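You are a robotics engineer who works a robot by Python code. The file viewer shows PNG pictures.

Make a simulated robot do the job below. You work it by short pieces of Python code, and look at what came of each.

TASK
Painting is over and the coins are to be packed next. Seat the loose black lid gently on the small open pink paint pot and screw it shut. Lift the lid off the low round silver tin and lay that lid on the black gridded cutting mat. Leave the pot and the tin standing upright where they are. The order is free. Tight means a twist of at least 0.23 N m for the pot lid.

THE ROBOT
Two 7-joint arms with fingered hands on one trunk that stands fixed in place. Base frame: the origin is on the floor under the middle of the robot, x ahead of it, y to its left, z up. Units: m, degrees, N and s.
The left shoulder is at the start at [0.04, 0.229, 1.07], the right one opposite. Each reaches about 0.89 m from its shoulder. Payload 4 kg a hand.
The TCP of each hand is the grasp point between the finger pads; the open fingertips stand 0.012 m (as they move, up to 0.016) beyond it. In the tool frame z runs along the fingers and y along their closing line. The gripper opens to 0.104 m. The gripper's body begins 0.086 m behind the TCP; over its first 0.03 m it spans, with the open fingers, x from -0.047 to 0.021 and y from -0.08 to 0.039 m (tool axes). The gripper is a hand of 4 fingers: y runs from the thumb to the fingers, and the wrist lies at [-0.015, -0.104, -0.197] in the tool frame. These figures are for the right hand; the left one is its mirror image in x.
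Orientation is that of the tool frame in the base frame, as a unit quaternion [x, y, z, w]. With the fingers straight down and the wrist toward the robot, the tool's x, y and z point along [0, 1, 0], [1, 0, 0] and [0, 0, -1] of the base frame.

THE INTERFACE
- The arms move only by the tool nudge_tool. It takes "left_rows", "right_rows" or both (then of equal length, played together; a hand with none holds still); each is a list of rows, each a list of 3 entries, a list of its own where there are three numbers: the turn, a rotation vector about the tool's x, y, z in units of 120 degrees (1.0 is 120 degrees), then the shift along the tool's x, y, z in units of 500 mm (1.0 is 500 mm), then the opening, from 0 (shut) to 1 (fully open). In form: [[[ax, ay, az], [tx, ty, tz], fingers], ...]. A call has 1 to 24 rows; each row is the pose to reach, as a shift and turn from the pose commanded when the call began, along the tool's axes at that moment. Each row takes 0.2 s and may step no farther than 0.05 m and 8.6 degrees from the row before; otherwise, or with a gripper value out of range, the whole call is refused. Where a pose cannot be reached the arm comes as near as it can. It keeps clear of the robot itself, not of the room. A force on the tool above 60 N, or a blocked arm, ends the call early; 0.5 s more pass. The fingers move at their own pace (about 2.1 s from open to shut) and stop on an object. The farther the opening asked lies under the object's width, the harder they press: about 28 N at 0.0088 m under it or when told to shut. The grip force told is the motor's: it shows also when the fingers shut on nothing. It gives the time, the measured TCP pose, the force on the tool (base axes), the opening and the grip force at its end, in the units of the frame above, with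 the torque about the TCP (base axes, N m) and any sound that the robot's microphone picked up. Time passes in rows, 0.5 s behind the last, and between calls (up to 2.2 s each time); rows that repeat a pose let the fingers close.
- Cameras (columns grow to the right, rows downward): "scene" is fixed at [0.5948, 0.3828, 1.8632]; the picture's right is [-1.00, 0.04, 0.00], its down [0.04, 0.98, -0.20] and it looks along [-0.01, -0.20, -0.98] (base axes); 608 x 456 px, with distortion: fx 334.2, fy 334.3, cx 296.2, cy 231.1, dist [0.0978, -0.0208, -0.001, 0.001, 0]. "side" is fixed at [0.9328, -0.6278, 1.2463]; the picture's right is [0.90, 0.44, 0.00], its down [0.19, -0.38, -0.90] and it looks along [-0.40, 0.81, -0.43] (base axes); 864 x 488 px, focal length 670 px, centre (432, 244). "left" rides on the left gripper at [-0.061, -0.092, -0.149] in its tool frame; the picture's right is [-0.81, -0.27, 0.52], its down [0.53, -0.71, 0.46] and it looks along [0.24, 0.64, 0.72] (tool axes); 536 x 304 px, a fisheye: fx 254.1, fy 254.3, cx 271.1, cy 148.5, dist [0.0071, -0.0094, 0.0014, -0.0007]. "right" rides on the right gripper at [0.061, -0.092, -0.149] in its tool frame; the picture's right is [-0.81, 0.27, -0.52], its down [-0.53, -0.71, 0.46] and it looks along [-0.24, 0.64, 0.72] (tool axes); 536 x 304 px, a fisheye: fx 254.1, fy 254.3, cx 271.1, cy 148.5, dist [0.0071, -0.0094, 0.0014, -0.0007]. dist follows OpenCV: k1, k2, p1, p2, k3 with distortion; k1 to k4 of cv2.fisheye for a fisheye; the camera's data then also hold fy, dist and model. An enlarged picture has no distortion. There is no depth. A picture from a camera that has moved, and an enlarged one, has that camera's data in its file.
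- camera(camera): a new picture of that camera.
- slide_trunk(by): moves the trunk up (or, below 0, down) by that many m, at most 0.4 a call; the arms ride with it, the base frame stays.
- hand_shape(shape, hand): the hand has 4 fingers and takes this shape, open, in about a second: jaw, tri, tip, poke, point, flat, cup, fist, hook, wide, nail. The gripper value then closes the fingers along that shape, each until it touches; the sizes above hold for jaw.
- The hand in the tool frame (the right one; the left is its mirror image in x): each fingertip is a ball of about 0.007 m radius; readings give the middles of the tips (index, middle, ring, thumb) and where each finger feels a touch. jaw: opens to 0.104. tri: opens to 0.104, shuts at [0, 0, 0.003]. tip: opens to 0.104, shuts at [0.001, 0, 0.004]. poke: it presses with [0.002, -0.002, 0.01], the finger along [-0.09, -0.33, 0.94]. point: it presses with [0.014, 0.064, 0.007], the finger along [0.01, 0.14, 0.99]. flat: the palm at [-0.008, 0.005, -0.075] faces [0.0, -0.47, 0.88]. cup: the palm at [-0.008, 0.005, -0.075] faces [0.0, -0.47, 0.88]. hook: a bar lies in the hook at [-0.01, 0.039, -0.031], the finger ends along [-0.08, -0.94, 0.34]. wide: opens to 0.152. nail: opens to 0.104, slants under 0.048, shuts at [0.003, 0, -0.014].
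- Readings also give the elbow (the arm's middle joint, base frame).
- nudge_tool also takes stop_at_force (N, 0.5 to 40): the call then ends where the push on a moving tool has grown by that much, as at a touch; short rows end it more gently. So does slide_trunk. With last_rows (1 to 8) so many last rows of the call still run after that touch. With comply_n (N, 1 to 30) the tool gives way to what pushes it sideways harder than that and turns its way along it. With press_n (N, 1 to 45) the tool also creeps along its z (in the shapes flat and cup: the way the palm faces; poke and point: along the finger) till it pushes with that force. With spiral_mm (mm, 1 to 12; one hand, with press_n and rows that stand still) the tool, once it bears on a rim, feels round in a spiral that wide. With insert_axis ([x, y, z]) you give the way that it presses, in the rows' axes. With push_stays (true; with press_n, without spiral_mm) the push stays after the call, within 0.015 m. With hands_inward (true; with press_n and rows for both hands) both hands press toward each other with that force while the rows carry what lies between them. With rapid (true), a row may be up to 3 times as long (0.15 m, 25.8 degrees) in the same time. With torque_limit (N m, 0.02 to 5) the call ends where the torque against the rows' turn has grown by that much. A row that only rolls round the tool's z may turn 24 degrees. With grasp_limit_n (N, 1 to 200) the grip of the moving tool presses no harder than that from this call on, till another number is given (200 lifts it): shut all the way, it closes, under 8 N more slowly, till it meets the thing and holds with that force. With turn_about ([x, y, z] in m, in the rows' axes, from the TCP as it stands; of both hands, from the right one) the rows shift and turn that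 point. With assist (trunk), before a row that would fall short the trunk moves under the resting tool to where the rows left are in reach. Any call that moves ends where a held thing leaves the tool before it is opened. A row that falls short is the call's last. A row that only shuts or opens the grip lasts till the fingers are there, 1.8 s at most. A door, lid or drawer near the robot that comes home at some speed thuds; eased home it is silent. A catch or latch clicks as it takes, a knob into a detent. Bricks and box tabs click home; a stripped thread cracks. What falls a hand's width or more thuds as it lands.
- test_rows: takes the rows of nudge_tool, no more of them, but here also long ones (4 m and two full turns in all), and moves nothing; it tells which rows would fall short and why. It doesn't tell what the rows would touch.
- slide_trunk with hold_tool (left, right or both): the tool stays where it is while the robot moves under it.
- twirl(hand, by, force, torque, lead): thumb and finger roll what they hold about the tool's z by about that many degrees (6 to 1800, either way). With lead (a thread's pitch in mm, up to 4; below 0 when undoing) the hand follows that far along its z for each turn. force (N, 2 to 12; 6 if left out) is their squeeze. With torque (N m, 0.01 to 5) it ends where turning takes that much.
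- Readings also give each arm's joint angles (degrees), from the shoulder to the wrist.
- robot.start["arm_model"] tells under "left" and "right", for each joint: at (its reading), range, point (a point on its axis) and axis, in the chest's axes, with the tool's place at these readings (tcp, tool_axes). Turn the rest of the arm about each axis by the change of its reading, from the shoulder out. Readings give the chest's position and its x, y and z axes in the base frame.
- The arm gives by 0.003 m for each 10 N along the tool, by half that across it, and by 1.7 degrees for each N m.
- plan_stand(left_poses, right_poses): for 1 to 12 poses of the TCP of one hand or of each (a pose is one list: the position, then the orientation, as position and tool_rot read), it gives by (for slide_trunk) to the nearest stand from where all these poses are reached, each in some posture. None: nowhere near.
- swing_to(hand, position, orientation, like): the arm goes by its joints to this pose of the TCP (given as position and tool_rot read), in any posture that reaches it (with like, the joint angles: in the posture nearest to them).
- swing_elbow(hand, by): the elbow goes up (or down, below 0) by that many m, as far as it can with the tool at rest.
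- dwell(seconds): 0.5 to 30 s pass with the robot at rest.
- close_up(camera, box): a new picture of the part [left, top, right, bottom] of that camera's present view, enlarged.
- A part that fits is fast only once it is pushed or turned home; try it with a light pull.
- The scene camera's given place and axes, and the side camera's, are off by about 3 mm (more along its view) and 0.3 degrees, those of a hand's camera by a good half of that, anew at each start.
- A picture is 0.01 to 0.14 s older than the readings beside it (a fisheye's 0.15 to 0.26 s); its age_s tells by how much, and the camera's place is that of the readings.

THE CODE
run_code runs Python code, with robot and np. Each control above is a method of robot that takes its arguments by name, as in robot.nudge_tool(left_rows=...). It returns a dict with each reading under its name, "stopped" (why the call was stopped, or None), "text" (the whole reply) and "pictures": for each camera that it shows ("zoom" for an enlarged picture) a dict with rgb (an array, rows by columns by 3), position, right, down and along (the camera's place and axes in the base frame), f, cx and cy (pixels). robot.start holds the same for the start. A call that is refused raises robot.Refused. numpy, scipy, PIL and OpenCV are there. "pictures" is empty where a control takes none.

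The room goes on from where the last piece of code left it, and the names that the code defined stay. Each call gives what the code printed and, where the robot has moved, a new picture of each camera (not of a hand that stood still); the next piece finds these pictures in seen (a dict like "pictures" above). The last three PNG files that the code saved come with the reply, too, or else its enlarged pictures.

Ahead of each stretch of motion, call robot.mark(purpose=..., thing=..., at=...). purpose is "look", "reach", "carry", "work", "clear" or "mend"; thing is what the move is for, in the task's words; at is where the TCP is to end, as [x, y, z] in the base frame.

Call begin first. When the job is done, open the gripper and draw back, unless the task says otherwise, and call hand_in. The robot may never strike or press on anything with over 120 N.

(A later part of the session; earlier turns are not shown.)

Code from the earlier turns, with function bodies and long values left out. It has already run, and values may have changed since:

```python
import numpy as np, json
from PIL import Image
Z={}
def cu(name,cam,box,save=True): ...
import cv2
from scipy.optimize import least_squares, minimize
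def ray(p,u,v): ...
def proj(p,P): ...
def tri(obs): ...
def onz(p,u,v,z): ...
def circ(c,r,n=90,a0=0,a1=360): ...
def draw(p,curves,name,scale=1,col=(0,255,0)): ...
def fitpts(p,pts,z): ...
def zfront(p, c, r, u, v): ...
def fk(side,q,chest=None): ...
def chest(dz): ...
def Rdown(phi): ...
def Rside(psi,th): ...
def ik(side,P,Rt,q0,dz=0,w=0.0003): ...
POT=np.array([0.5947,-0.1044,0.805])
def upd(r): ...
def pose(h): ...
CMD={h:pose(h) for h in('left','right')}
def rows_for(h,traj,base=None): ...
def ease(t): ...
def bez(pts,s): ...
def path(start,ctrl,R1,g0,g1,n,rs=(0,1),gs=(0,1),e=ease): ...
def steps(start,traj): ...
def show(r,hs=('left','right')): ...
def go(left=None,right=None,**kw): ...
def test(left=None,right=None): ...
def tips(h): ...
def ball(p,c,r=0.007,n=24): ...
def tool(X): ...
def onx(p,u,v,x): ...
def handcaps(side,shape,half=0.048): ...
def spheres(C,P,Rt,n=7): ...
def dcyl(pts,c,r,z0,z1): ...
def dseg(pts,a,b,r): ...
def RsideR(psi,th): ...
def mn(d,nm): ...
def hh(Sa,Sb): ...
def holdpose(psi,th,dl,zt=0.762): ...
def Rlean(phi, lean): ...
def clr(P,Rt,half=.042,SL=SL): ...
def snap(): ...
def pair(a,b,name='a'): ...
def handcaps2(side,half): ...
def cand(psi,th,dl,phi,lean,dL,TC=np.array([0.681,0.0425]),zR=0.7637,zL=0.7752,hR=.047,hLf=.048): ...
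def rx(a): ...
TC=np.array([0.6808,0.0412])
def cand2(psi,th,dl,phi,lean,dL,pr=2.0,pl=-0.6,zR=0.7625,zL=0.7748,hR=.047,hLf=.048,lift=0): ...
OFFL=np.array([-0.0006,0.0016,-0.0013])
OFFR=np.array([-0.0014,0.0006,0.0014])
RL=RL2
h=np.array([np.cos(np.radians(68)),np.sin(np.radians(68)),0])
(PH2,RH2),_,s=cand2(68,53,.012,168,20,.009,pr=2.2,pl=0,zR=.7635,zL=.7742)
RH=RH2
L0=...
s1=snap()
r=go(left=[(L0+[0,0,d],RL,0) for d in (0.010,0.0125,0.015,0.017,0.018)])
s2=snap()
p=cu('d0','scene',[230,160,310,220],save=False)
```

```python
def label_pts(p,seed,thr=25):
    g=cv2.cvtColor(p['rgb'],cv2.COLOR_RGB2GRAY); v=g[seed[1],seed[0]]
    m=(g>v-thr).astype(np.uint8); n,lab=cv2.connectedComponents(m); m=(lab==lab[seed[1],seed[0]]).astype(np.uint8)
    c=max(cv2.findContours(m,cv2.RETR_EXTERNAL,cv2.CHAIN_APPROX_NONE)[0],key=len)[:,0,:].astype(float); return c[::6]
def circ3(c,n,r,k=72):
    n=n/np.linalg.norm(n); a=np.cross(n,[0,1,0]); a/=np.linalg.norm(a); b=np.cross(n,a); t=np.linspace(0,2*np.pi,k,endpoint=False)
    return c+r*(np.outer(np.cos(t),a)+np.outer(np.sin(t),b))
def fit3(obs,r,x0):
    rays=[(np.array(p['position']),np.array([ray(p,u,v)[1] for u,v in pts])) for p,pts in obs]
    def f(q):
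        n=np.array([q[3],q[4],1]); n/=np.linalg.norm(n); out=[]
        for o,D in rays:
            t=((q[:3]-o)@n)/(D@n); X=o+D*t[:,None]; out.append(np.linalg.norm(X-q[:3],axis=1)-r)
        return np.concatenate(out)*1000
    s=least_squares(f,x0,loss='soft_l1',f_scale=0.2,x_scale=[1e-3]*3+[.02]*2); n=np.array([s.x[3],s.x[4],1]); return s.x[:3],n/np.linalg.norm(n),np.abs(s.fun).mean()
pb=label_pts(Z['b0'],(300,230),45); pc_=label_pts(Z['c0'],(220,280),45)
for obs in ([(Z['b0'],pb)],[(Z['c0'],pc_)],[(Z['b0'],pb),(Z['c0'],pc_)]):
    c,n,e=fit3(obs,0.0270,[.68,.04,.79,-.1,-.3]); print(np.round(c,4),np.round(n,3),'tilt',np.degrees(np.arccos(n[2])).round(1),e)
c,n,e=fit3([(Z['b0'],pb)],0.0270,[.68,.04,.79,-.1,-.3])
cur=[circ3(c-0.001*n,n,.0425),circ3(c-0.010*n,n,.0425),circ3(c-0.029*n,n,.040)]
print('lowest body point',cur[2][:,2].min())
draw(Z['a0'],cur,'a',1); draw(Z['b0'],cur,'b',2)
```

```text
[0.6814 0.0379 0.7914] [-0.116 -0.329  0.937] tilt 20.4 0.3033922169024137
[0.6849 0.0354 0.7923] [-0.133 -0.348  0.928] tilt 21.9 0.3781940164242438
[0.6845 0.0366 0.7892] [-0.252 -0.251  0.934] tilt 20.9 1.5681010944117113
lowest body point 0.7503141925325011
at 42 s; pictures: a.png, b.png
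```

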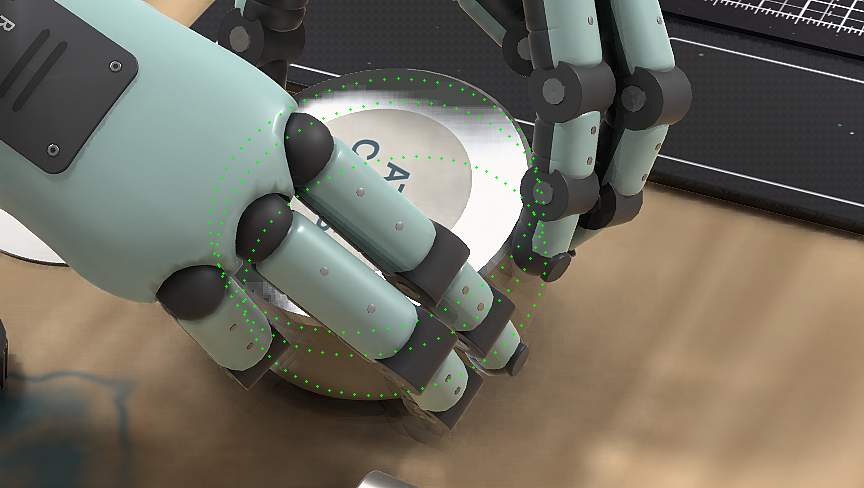

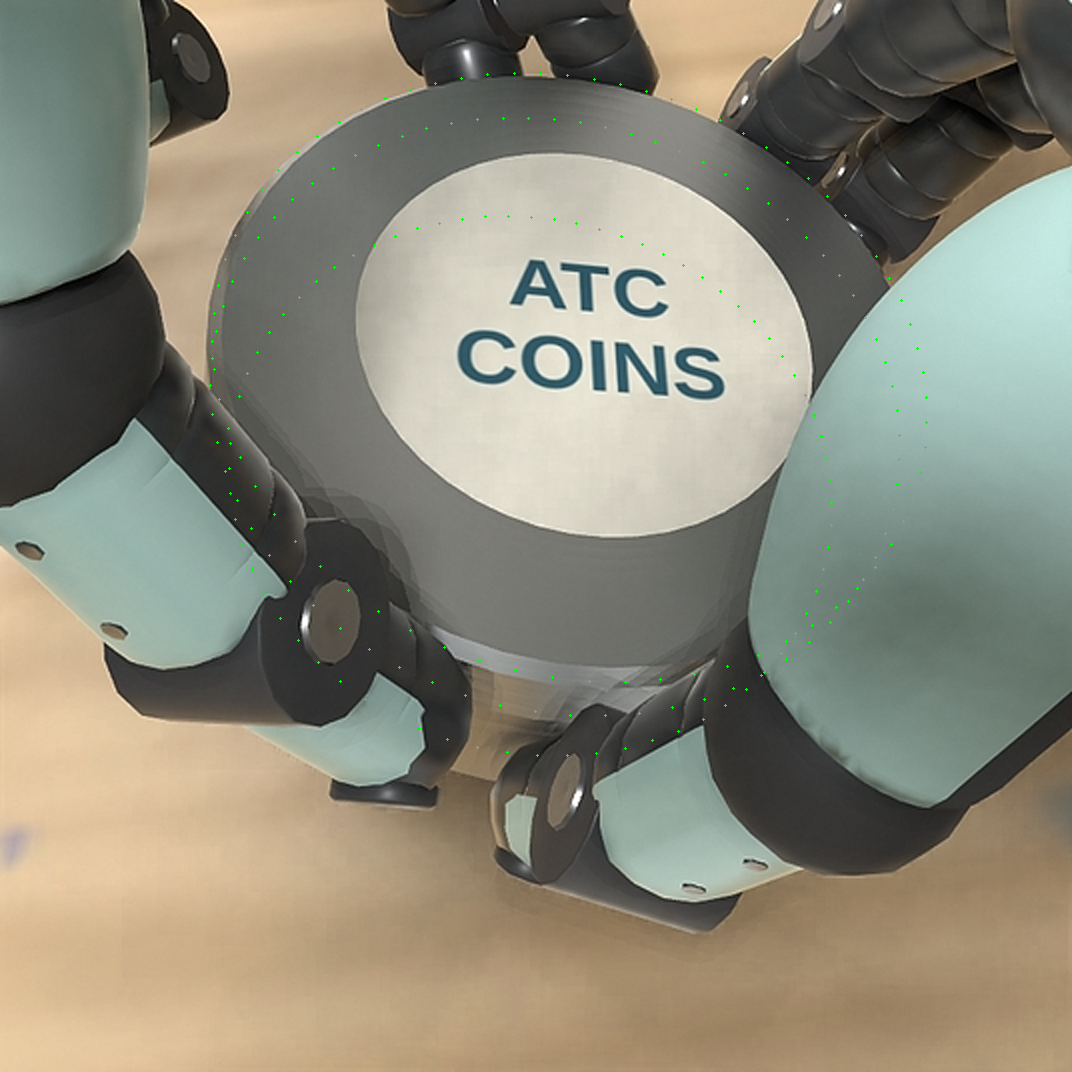

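```python
robot.mark(purpose="mend",thing="silver tin (tilted under its lid)",at=[0.683,0.051,0.786])
Pc=CMD['right'][0]
trL=[(L0+[0,0,d],RL,0) for d in (0.016,0.013,0.0105,0.009,0.009)]
trR=[(Pc,RH,g) for g in (0.0,0.93,0.93,0.93,0.93)]
r=go(left=trL,right=trR); show(r)
def look_tin(tag=''):
    cu('a0','side',[440,290,560,390],save=False); cu('b0','right',[170,115,320,280],save=False)
    pb=label_pts(Z['b0'],(300,230),45)
    c,n,e=fit3([(Z['b0'],pb)],0.0270,[.68,.04,.785,-.05,-.15]); print(np.round(c,4),np.round(n,3),'tilt',np.degrees(np.arccos(n[2])).round(1),e)
    cur=[circ3(c-0.001*n,n,.0425),circ3(c-0.010*n,n,.0425),circ3(c-0.029*n,n,.040)]; print('lowest if joined',cur[2][:,2].min())
    draw(Z['a0'],cur,'a',1); draw(Z['b0'],cur,'b',2); return c,n
c,n=look_tin()
```

```text
stopped: None t 43.9
left P [0.683, 0.0512, 0.7885] q [0.766, 0.619, -0.137, 0.109] F [0.3, 1.1, 3.1] M [-0.03, 0.09, 0.01] gap 0.0721 grip 22.4
   tips [[-0.0097, 0.0492, 0.0038], [0.0089, 0.0431, 0.0038], [0.0243, -0.0047, -0.0654], [0.0, -0.0449, 0.0029]] j [63.4, 24.3, -60.7, 75.8, 56.7, -58.1, 38.5]
right P [0.6741, 0.028, 0.7666] q [0.79, 0.524, 0.274, -0.162] F [0.3, 0.1, 0.0] M [0.01, -0.01, -0.02] gap 0.0945 grip 0.0
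   tips [[0.0086, 0.0599, 0.0016], [-0.0089, 0.0591, 0.0033], [-0.0253, -0.0069, -0.0579], [-0.0004, -0.0563, 0.0022]] j [49.4, 14.0, -56.3, 85.7, 13.1, -63.6, 93.8]
{'left_touch': [[-0.0087, 0.0457, 0.0034], [0.0072, 0.0413, 0.0025], None, [-0.0011, -0.0414, 0.0029]], "left joints allow a turn about the tool's z of": [60.0, -90.0], "right joints allow a turn about the tool's z of": [100.0, -120.0]}
a0 (488, 864, 3) 3271.5 100.2 -224.5
b0 (536, 536, 3) 720.5 358.1 100.6
[0.6822 0.0399 0.7891] [-0.099 -0.214  0.972] tilt 13.6 0.20985398160520588
lowest if joined 0.7514597041345691
at 44 s; pictures: scene, right, left, side, a.png, b.png
```

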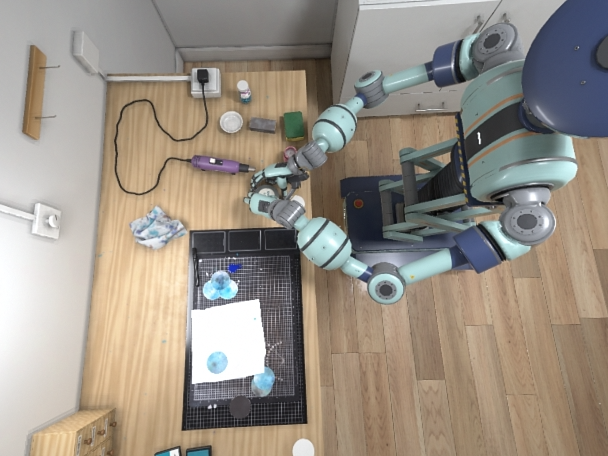

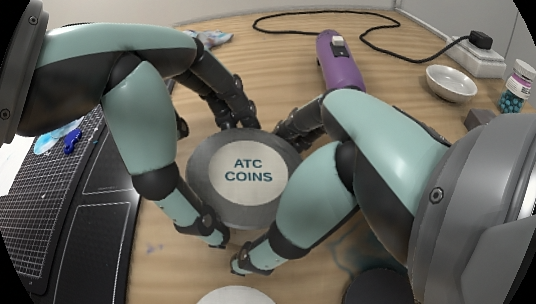

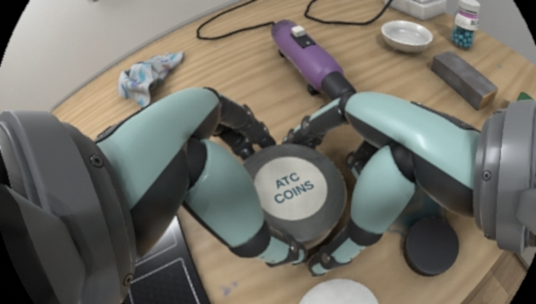

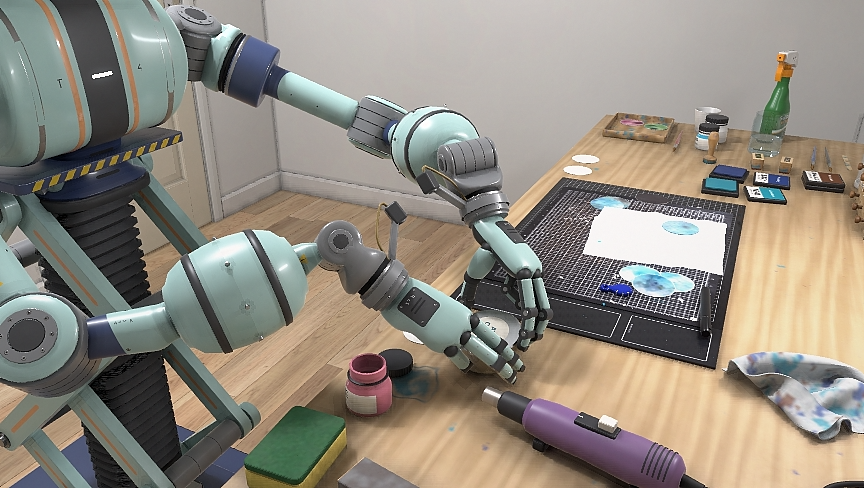

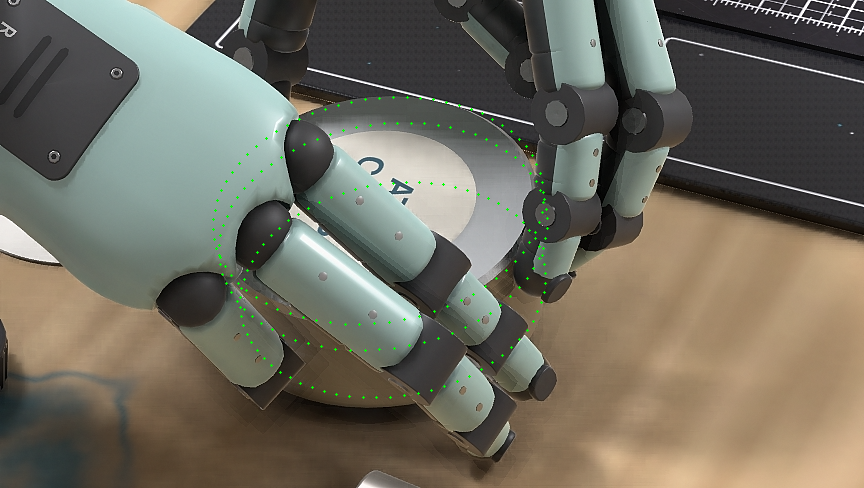

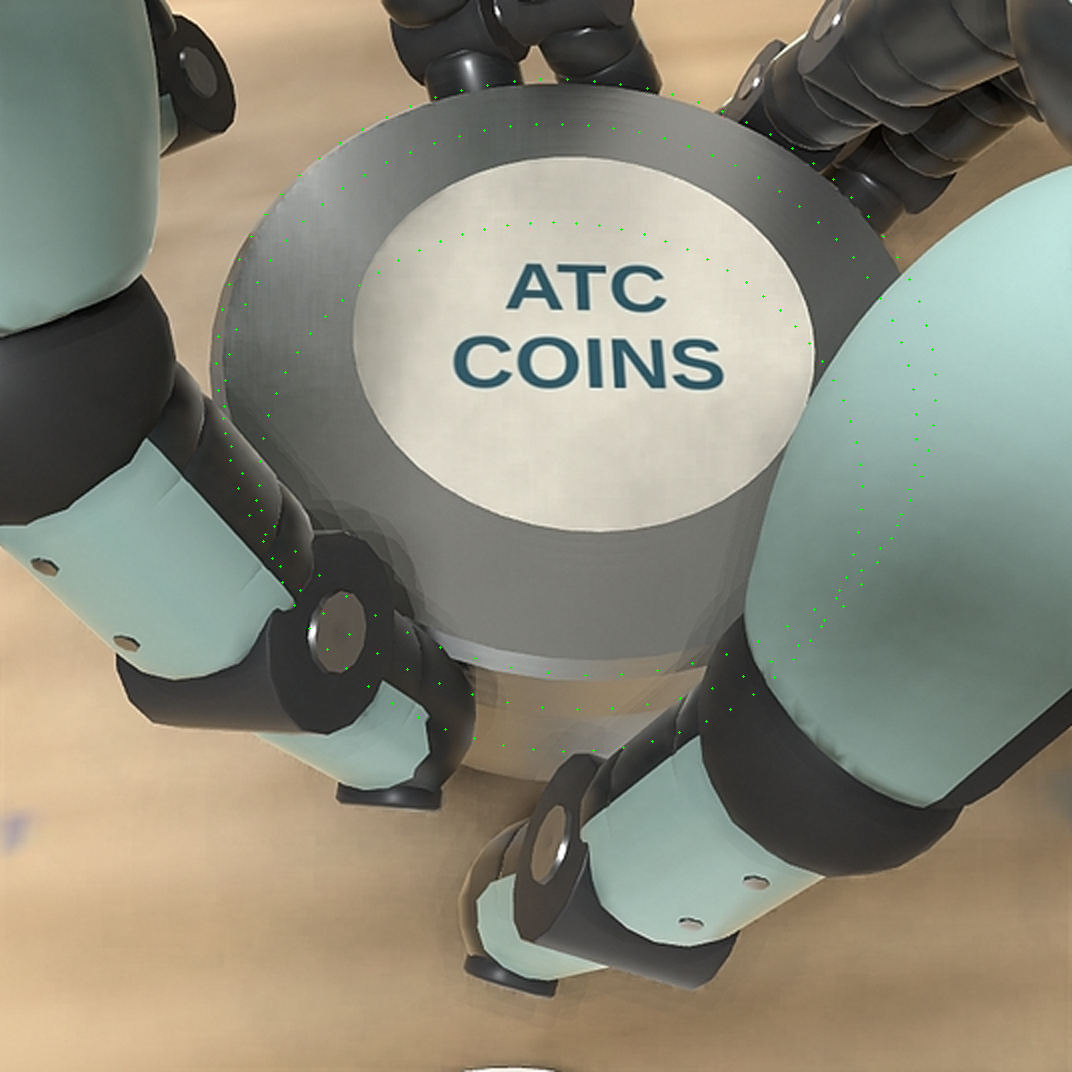

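```python
r=go(left=[(L0+[0,0,d],RL,0) for d in (0.009,0.007,0.0045,0.002,0.0005)],grasp_limit_n=4); show(r,['left'])
RL3=Rlean(168,4); PL3=np.r_[0.6815,0.0412,0.7762]-RL3@np.array([0,0,.0035])
RB=PH2-0.06*RH[:,2]+np.array([-0.004,-0.025,0.012])
trR=path(CMD['right'],[PH2-0.02*h+[0,0,.01],RB],RH,0.93,0.93,9)
Lc=CMD['left'][0]
trL=[(Lc,RL,0.95)]*3+path(CMD['left'],[PL3-OFFL+[0,0,.002],PL3-OFFL],RL3,.95,.95,6)
for (P,Rt,g),(P2,R2,_) in zip(trR,trL):
    S=spheres(handcaps2('right',.056),P+OFFR,Rt); pts,rs,nm=S
    print(np.round(P,3),hh(S,spheres(handcaps2('left',.055),P2+OFFL,R2)),'tin',mn(dcyl(pts,TC,.0425,.75,.779)-rs,nm),'pot',mn(dcyl(pts,POT,.023,.75,.805)-rs,nm),'gun',mn(dseg(pts,[.728,-.061,.7765],[.745,-.064,.7765],.009)-rs,nm))
c,n=look_tin()
```

```text
stopped: None t 45.4
left P [0.6816, 0.0514, 0.7784] q [0.765, 0.62, -0.135, 0.111] F [0.3, 0.4, 2.0] M [-0.06, -0.03, 0.02] gap 0.0753 grip 3.6
   tips [[-0.0077, 0.0483, 0.0042], [0.0088, 0.0433, 0.0039], [0.0252, -0.005, -0.0642], [-0.0004, -0.0471, 0.0029]] j [62.6, 24.3, -60.8, 75.8, 56.0, -57.2, 38.5]
{'left_touch': [[-0.0092, 0.044, 0.004], [0.005, 0.0413, 0.0001], None, [-0.0012, -0.0418, 0.003]], 'right_touch': [[0.009, 0.0442, -0.0132], None, None, None], "left joints allow a turn about the tool's z of": [60.0, -90.0]}
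[0.676 0.026 0.766] t3-t3 1.3 tin i2 4.9 pot p2 34.7 gun m1 28.9
[0.675 0.023 0.768] t3-t3 3.2 tin i3 6.2 pot p2 33.3 gun m1 27.5
[0.672 0.017 0.773] t3-t3 7.3 tin i3 8.5 pot p2 31.7 gun m2 25.7
[0.669 0.009 0.781] t3-t3 14.4 tin i3 13.4 pot p2 32.4 gun m2 22.3
[ 0.665 -0.001  0.792] cam-cam 17.2 tin t3 21.7 pot p2 36.5 gun m2 20.8
[ 0.662 -0.011  0.804] cam-cam 19.0 tin t3 33.3 pot r3 40.5 gun m3 20.6
[ 0.659 -0.021  0.815] cam-cam 23.8 tin t3 45.4 pot r2 39.1 gun m3 25.6
[ 0.656 -0.027  0.823] cam-cam 29.0 tin t3 54.5 pot r2 40.1 gun m3 31.7
[ 0.656 -0.029  0.826] cam-cam 30.5 tin t3 57.9 pot r2 41.0 gun m3 34.3
a0 (488, 864, 3) 3271.5 100.2 -224.5
b0 (536, 536, 3) 720.5 358.1 100.6
[0.5922 0.0216 0.9296] [-0.451 -0.794  0.407] tilt 66.0 7.70852985864165e-13
lowest if joined 0.8812696829496702
at 45 s; pictures: scene, left, side, a.png, b.png
```

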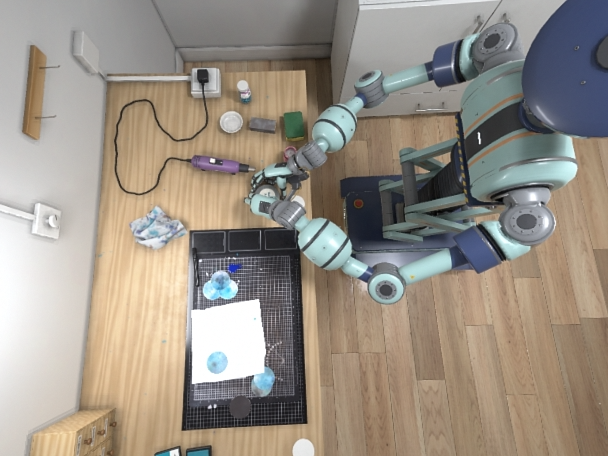

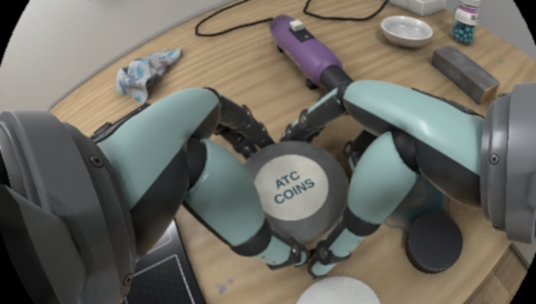

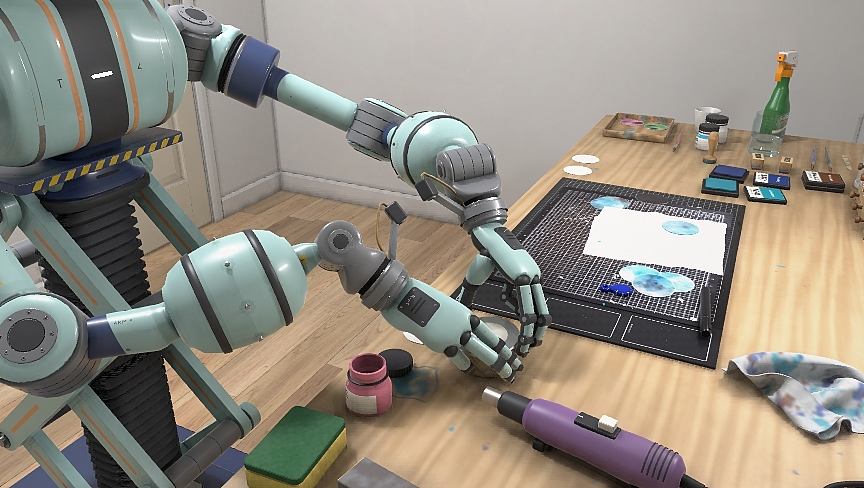

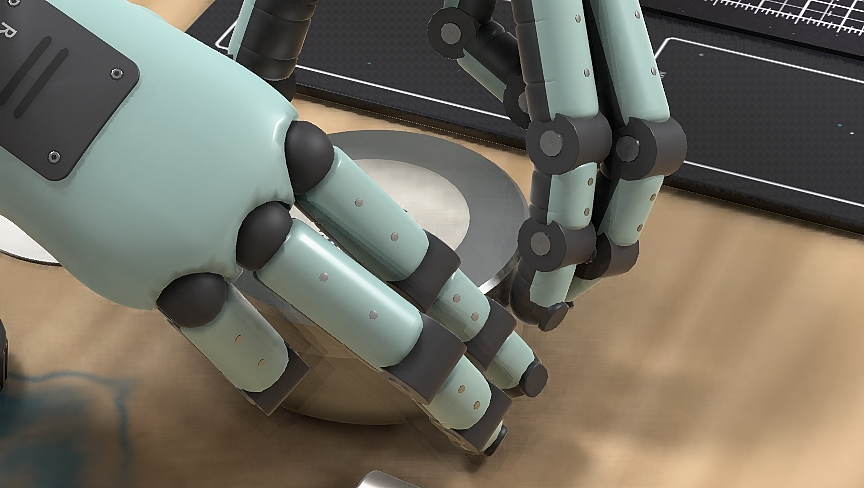

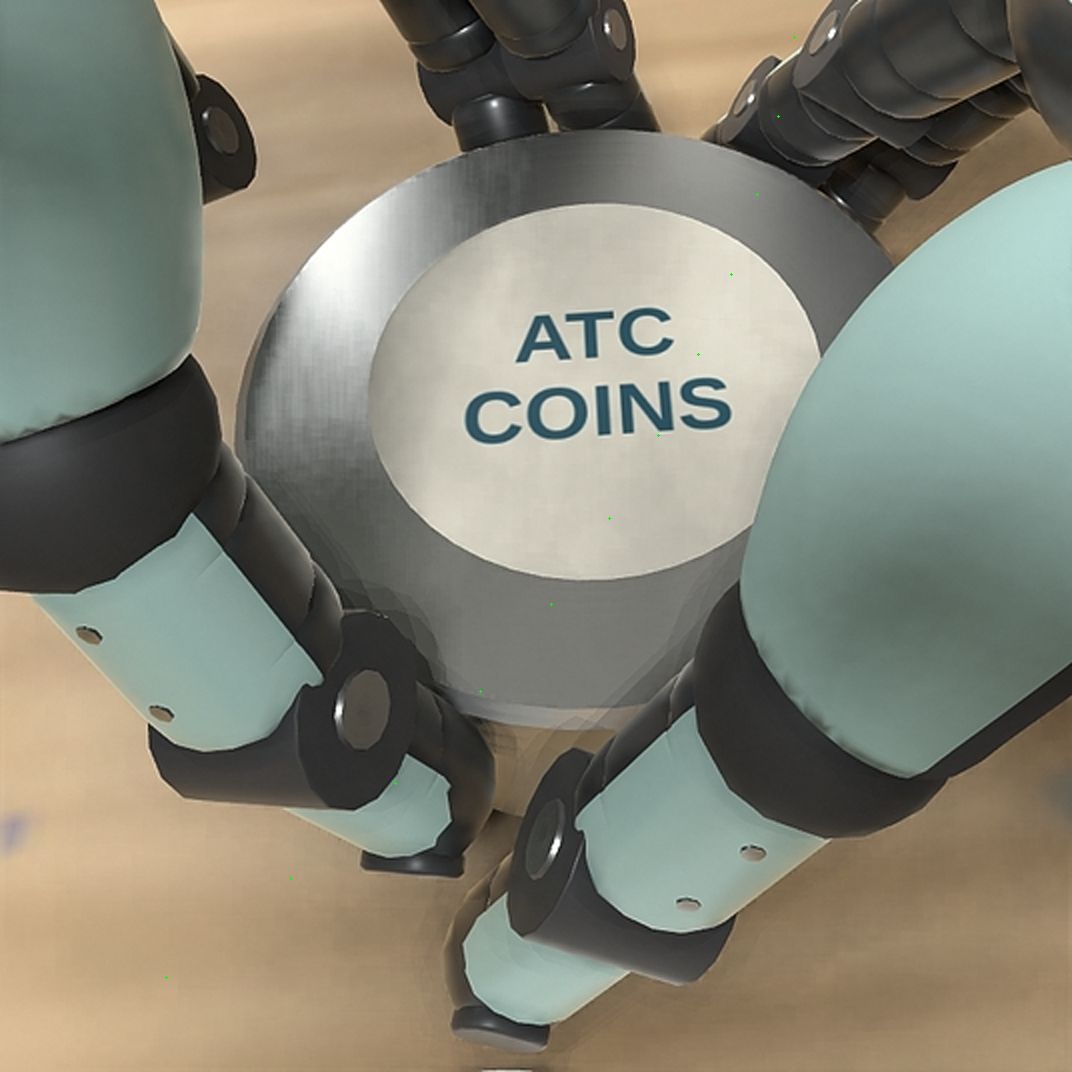

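```python
robot.mark(purpose="mend",thing="lid of the silver tin (grip on its skirt only)",at=PL3.round(4).tolist())
trR=path(CMD['right'],[PH2-0.02*h+[0,0,.008],RB],RH,1.0,1.0,9)
trL=[(Lc,RL,1.0)]*3+path(CMD['left'],[PL3-OFFL+[0,0,.003],PL3-OFFL],RL3,1,1,6)
r=go(left=trL,right=trR); show(r); print(tips('left'))
p=cu('a0','side',[420,305,564,387],save=False); draw(p,[ball(p,c) for c in tips('left')[[0,1,3]]]+[circ([*TC,.779],.0425),circ([*TC,.770],.0425),circ([*TC,.75],.04)],'a')
p=cu('b0','right',[130,90,330,290],save=False); draw(p,[circ([*TC,.779],.0425)],'b',2)
p=cu('c0','left',[220,100,420,300],save=False); draw(p,[circ([*TC,.779],.0425)],'c',2)
```

```text
stopped: None t 47.7
left P [0.6818, 0.0414, 0.7803] q [0.776, 0.63, -0.024, 0.019] F [-0.5, -0.2, 0.0] M [0.03, -0.01, 0.01] gap 0.1026 grip 0.1
   tips [[-0.0092, 0.0587, 0.0026], [0.0094, 0.0596, 0.004], [0.0245, -0.0072, -0.0551], [0.0005, -0.06, 0.0002]] j [68.3, 19.7, -69.1, 76.5, 44.4, -66.6, 44.0]
right P [0.6536, -0.0275, 0.8278] q [0.79, 0.524, 0.274, -0.162] F [0.4, -0.4, 0.0] M [0.0, -0.01, 0.0] gap 0.0985 grip 0.1
   tips [[0.0094, 0.0581, 0.0027], [-0.0089, 0.0591, 0.0043], [-0.0247, -0.0067, -0.0547], [0.0, -0.0593, 0.002]] j [51.3, 23.5, -52.6, 99.4, 20.9, -71.3, 91.9]
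{"left joints allow a turn about the tool's z of": [70.0, -70.0], "right joints allow a turn about the tool's z of": [140.0, -60.0]}
[[0.73732616 0.02019566 0.77822365]
 [0.74200241 0.03809624 0.77568752]
 [0.68051084 0.07010295 0.83380307]
 [0.62318031 0.05420577 0.7801149 ]]
a0 (488, 864, 3) 3989.6 74.9 -363.0
b0 (536, 536, 3) 552.5 390.0 144.7
c0 (536, 536, 3) 532.3 123.5 116.4
at 48 s; pictures: scene, right, left, side, a.png, b.png, c.png
```

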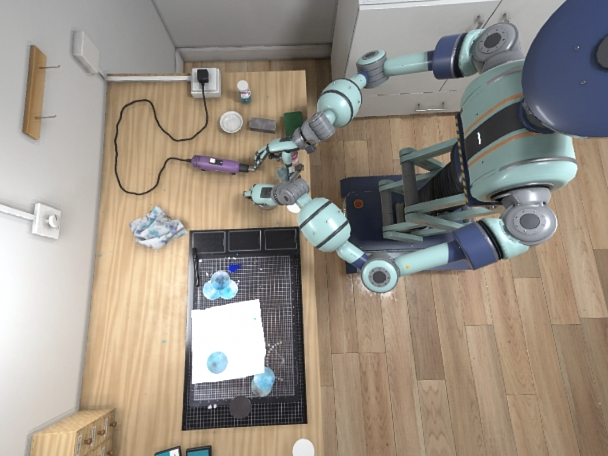

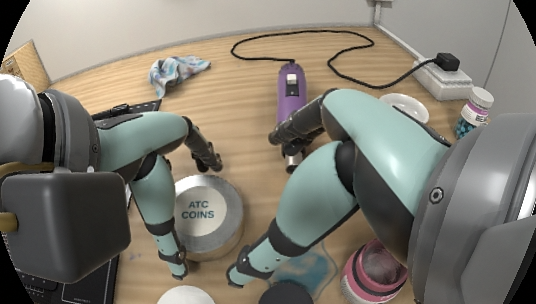

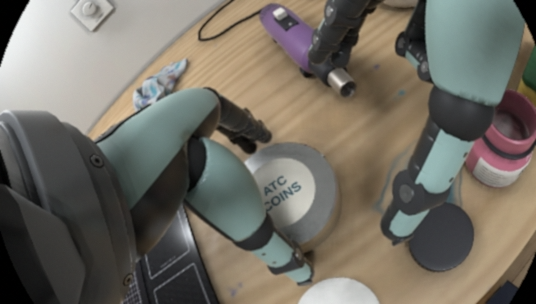

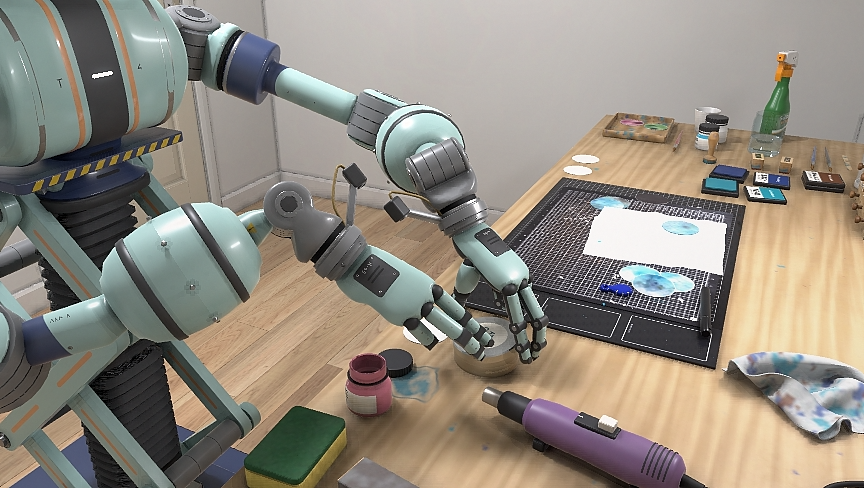

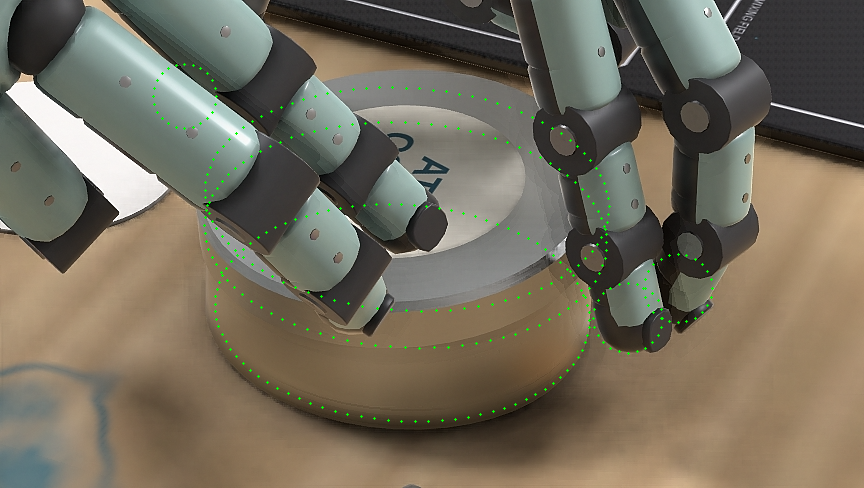

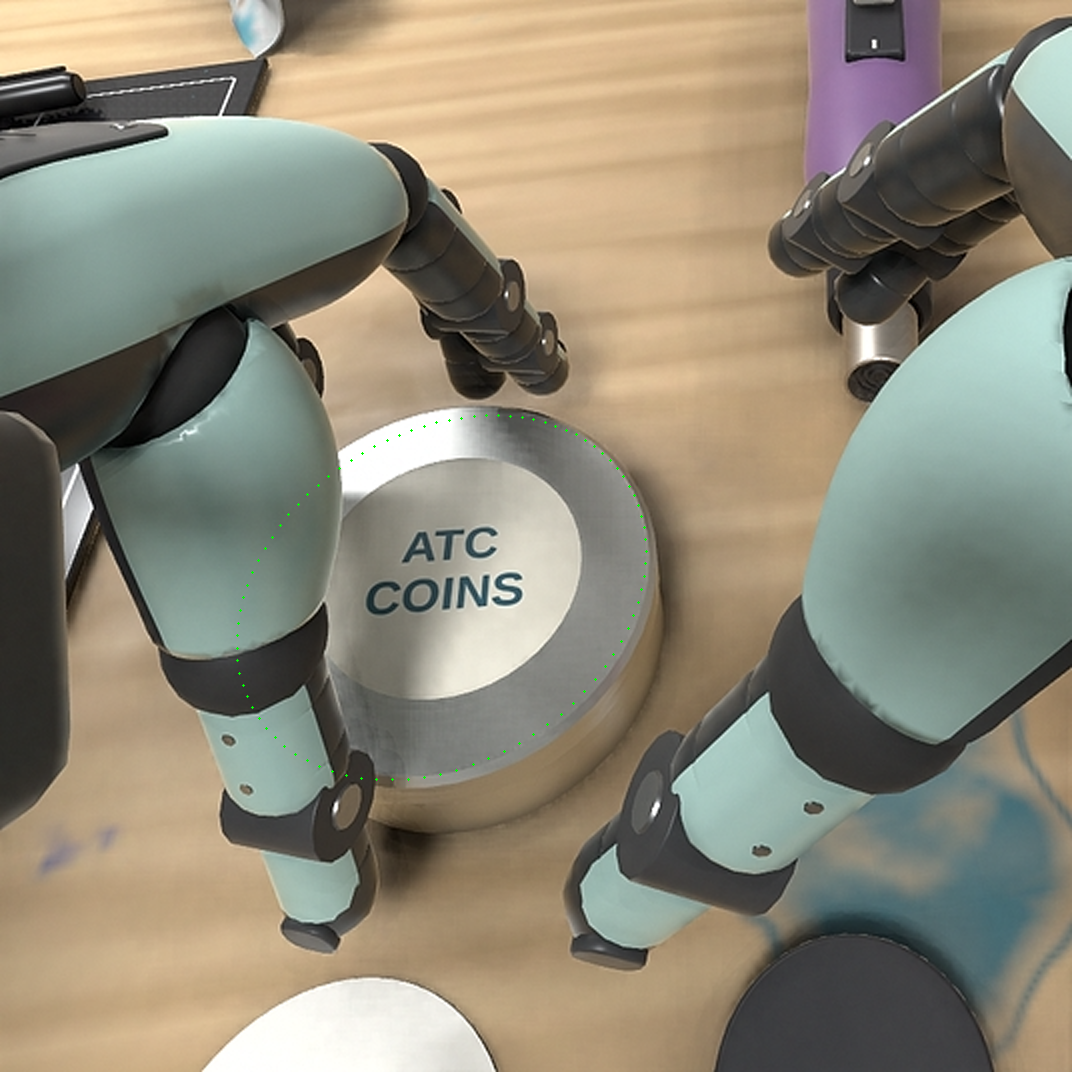

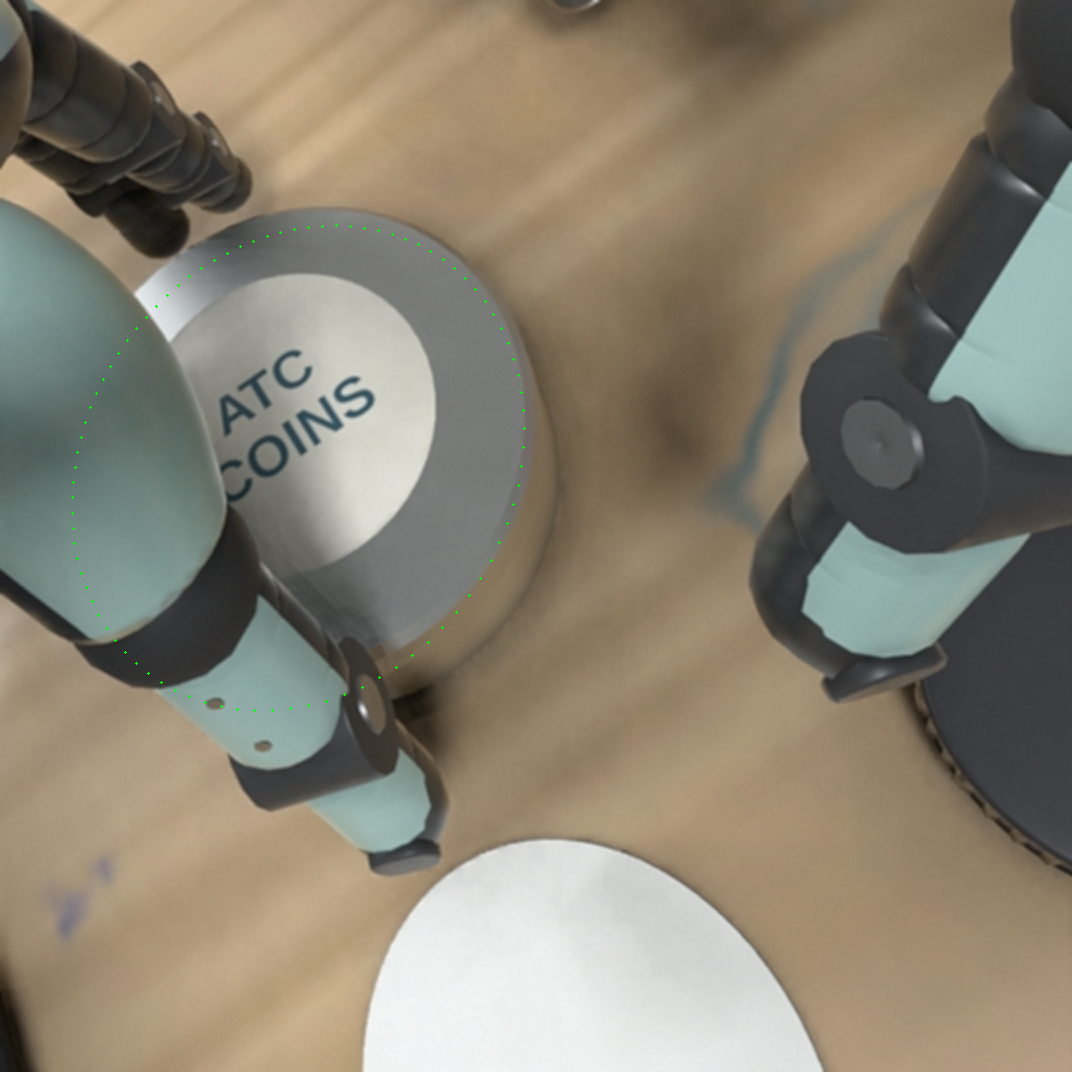

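```python
robot.mark(purpose="carry",thing="lid of the silver tin",at=[0.672,0.305,0.765])
RL=Rlean(168,1.0)
G=CMD['left'][0]+[-0.0012,-0.0022,0.0008]
r=go(left=[(G,RL,0.95),(G,RL,0.0)],grasp_limit_n=9); show(r,['left'])
s0=snap()
r=go(left=[(G+[0,0,d],RL,0) for d in (0.002,0.005,0.008)]); show(r,['left'])
s1=snap(); pair(s0,s1)
```

```text
stopped: None t 48.9
left P [0.6798, 0.0387, 0.7818] q [0.776, 0.63, -0.008, 0.005] F [-0.3, 0.5, -0.5] M [0.0, -0.01, 0.01] gap 0.0931 grip 0.1
   tips [[-0.0073, 0.0558, 0.0035], [0.0092, 0.048, 0.0043], [0.0245, -0.0072, -0.0551], [-0.0004, -0.0537, 0.003]] j [69.0, 18.8, -70.2, 76.6, 42.7, -68.4, 44.6]
{"left joints allow a turn about the tool's z of": [70.0, -40.0]}
stopped: None t 50.3
left P [0.6808, 0.0384, 0.7878] q [0.776, 0.63, -0.008, 0.005] F [0.8, 0.3, 0.6] M [0.01, -0.04, 0.01] gap 0.0883 grip 8.8
   tips [[-0.0083, 0.0488, 0.0061], [0.0096, 0.0453, 0.0032], [0.025, -0.0065, -0.0635], [-0.0003, -0.051, 0.004]] j [69.5, 18.8, -69.9, 76.7, 43.0, -69.0, 44.5]
{'left_touch': [None, [0.0075, 0.0413, 0.0042], None, [0.0011, -0.0461, 0.0024]], "left joints allow a turn about the tool's z of": [70.0, -40.0]}
at 50 s; pictures: scene, left, side, a.png
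```

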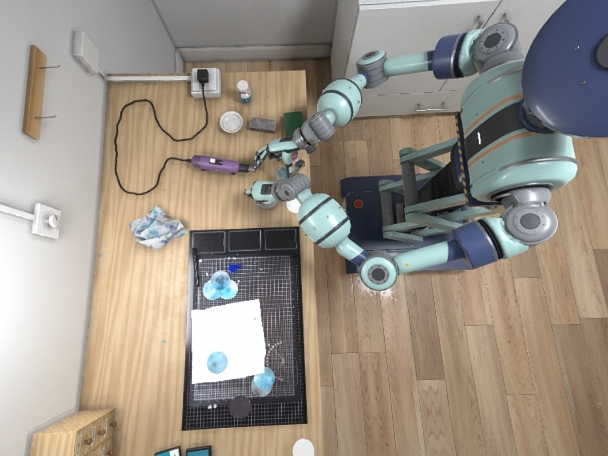

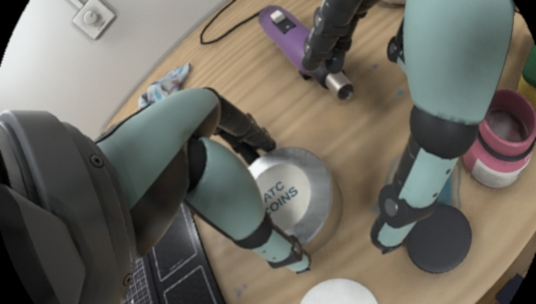

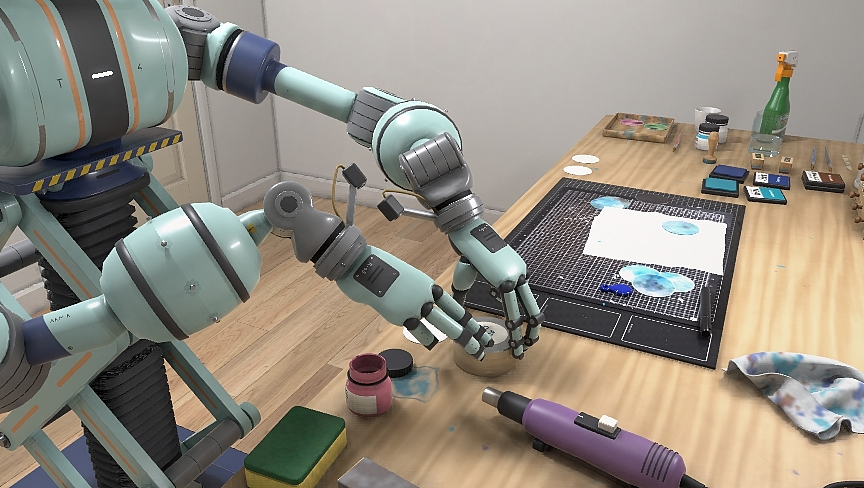

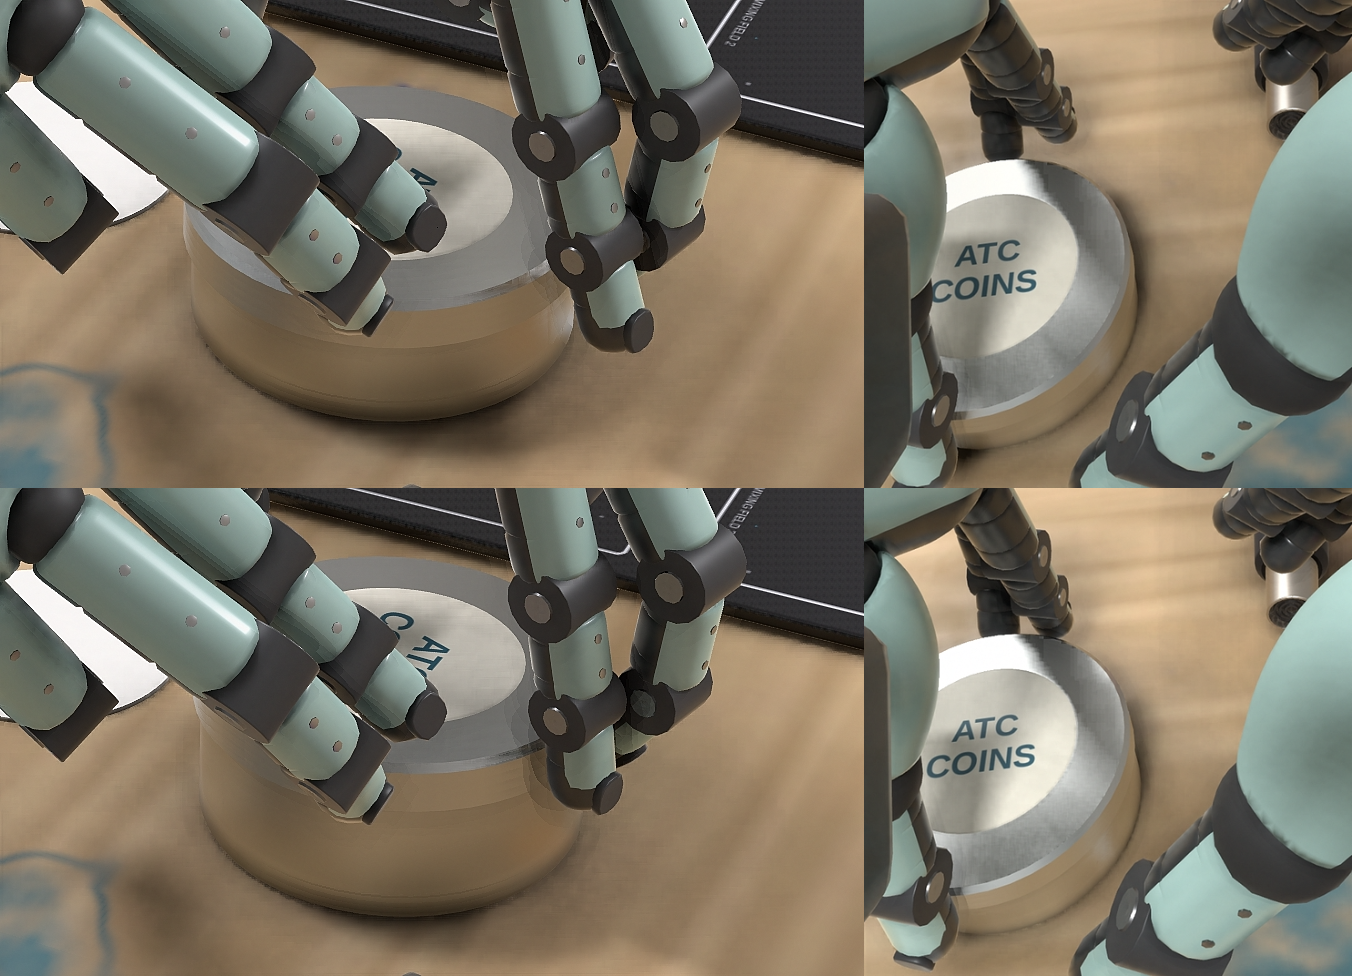

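```python
p=cu('a0','side',[440,300,560,380],save=False)
p=cu('b0','right',[140,140,280,280],save=False)
p=cu('c0','left',[230,120,370,280],save=False)
tp=tips('left'); print(tp)
pb=label_pts(Z['b0'],(290,230),45)
Image.fromarray(np.hstack([Z['b0']['rgb'],Z['c0']['rgb']])).resize((1608,804)).save('b.png')
draw(Z['a0'],[ball(Z['a0'],c) for c in tp[[0,1,3]]]+[circ([.6795,.040,.785],.0425),circ([.6795,.040,.776],.0425),circ([.6795,.040,.75],.04)],'a')
```

```text
a0 (488, 864, 3) 4089.3 17.2 -341.6
b0 (536, 536, 3) 800.7 505.1 29.2
c0 (536, 536, 3) 743.4 165.9 87.9
[[0.72681624 0.02014181 0.78174325]
 [0.7270855  0.03842789 0.78431556]
 [0.67996263 0.06533188 0.85083549]
 [0.63080238 0.04851485 0.78392475]]
at 50 s; pictures: b.png, a.png
```

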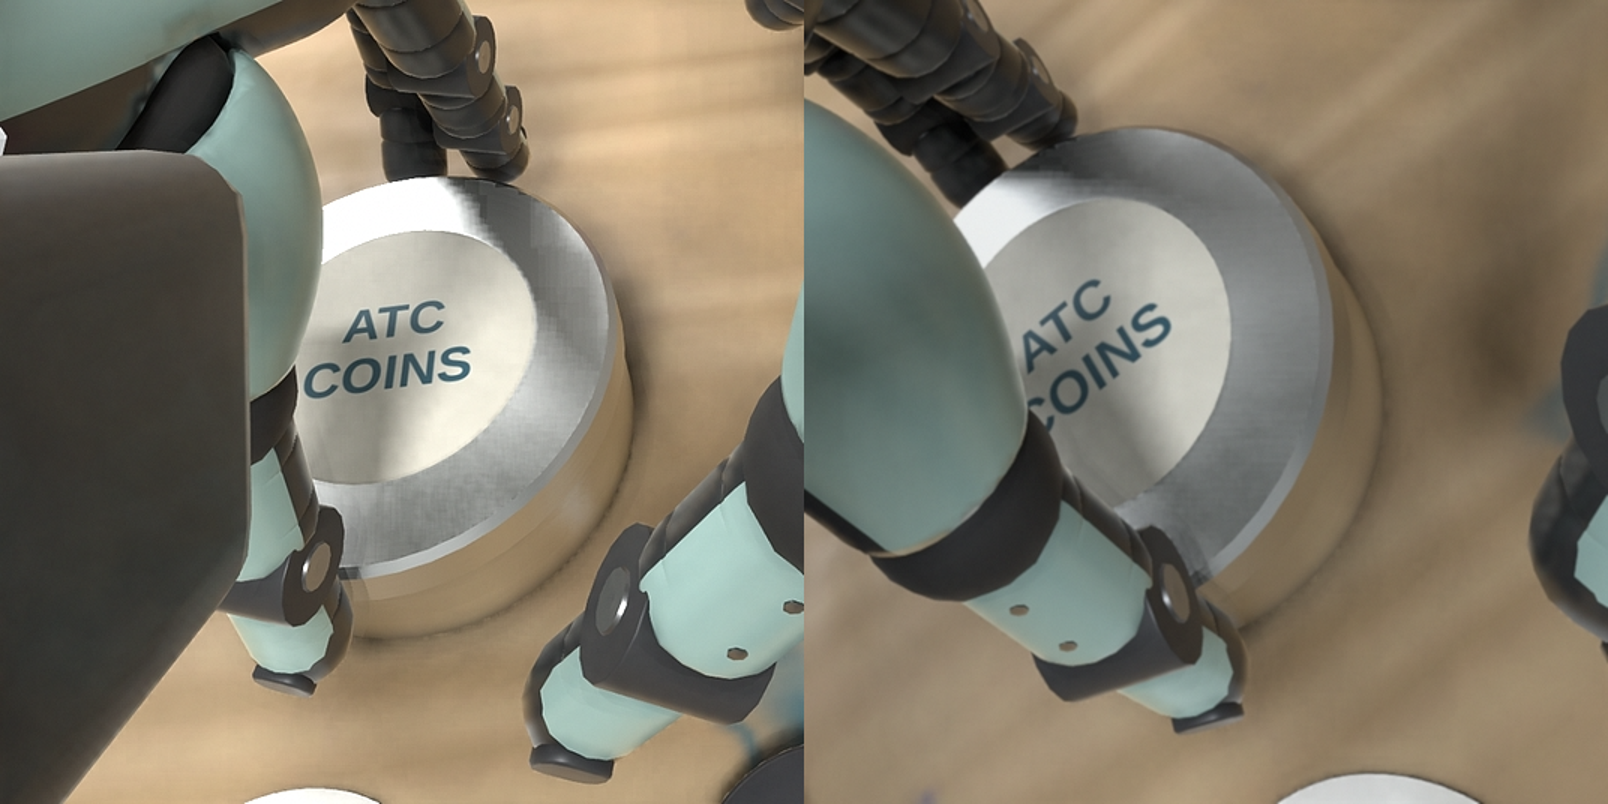

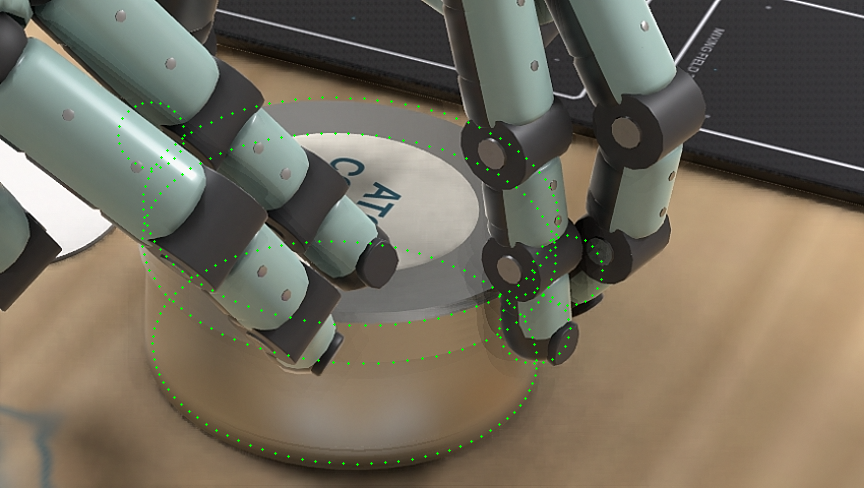

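```python
r=go(left=[(G+[0,0,d],RL,0) for d in (0.009,0.012,0.017,0.023,0.028)],grasp_limit_n=12); show(r,['left']); print(tips('left'))
p=cu('a0','side',[440,290,575,385],save=False); draw(p,[ball(p,c) for c in tips('left')[[0,1,3]]],'a')
p=cu('b0','right',[130,130,280,280],save=False); p=cu('c0','left',[230,120,370,280],save=False)
Image.fromarray(np.hstack([Z['b0']['rgb'],Z['c0']['rgb']])).resize((1608,804)).save('b.png')
```

```text
stopped: None t 51.7
left P [0.6811, 0.039, 0.8096] q [0.776, 0.63, -0.008, 0.005] F [0.5, -0.2, 0.0] M [0.0, 0.01, 0.02] gap 0.0898 grip 11.8
   tips [[-0.0081, 0.0466, 0.0062], [0.0093, 0.0456, 0.004], [0.0258, -0.004, -0.064], [-0.0003, -0.051, 0.004]] j [71.0, 18.9, -68.9, 77.7, 44.2, -71.1, 44.1]
{'left_touch': [[-0.0068, 0.0411, 0.002], [0.0082, 0.0413, 0.0036], None, [0.0013, -0.0463, 0.0038]], "left joints allow a turn about the tool's z of": [70.0, -60.0]}
[[0.72500366 0.0213878  0.80344463]
 [0.72761258 0.03865841 0.80532063]
 [0.68287666 0.06620988 0.87311461]
 [0.63110238 0.04911485 0.80572475]]
a0 (488, 864, 3) 3443.7 44.2 -236.3
b0 (536, 536, 3) 733.6 507.7 61.1
c0 (536, 536, 3) 743.4 165.9 87.9
at 52 s; pictures: scene, left, side, a.png, b.png
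```

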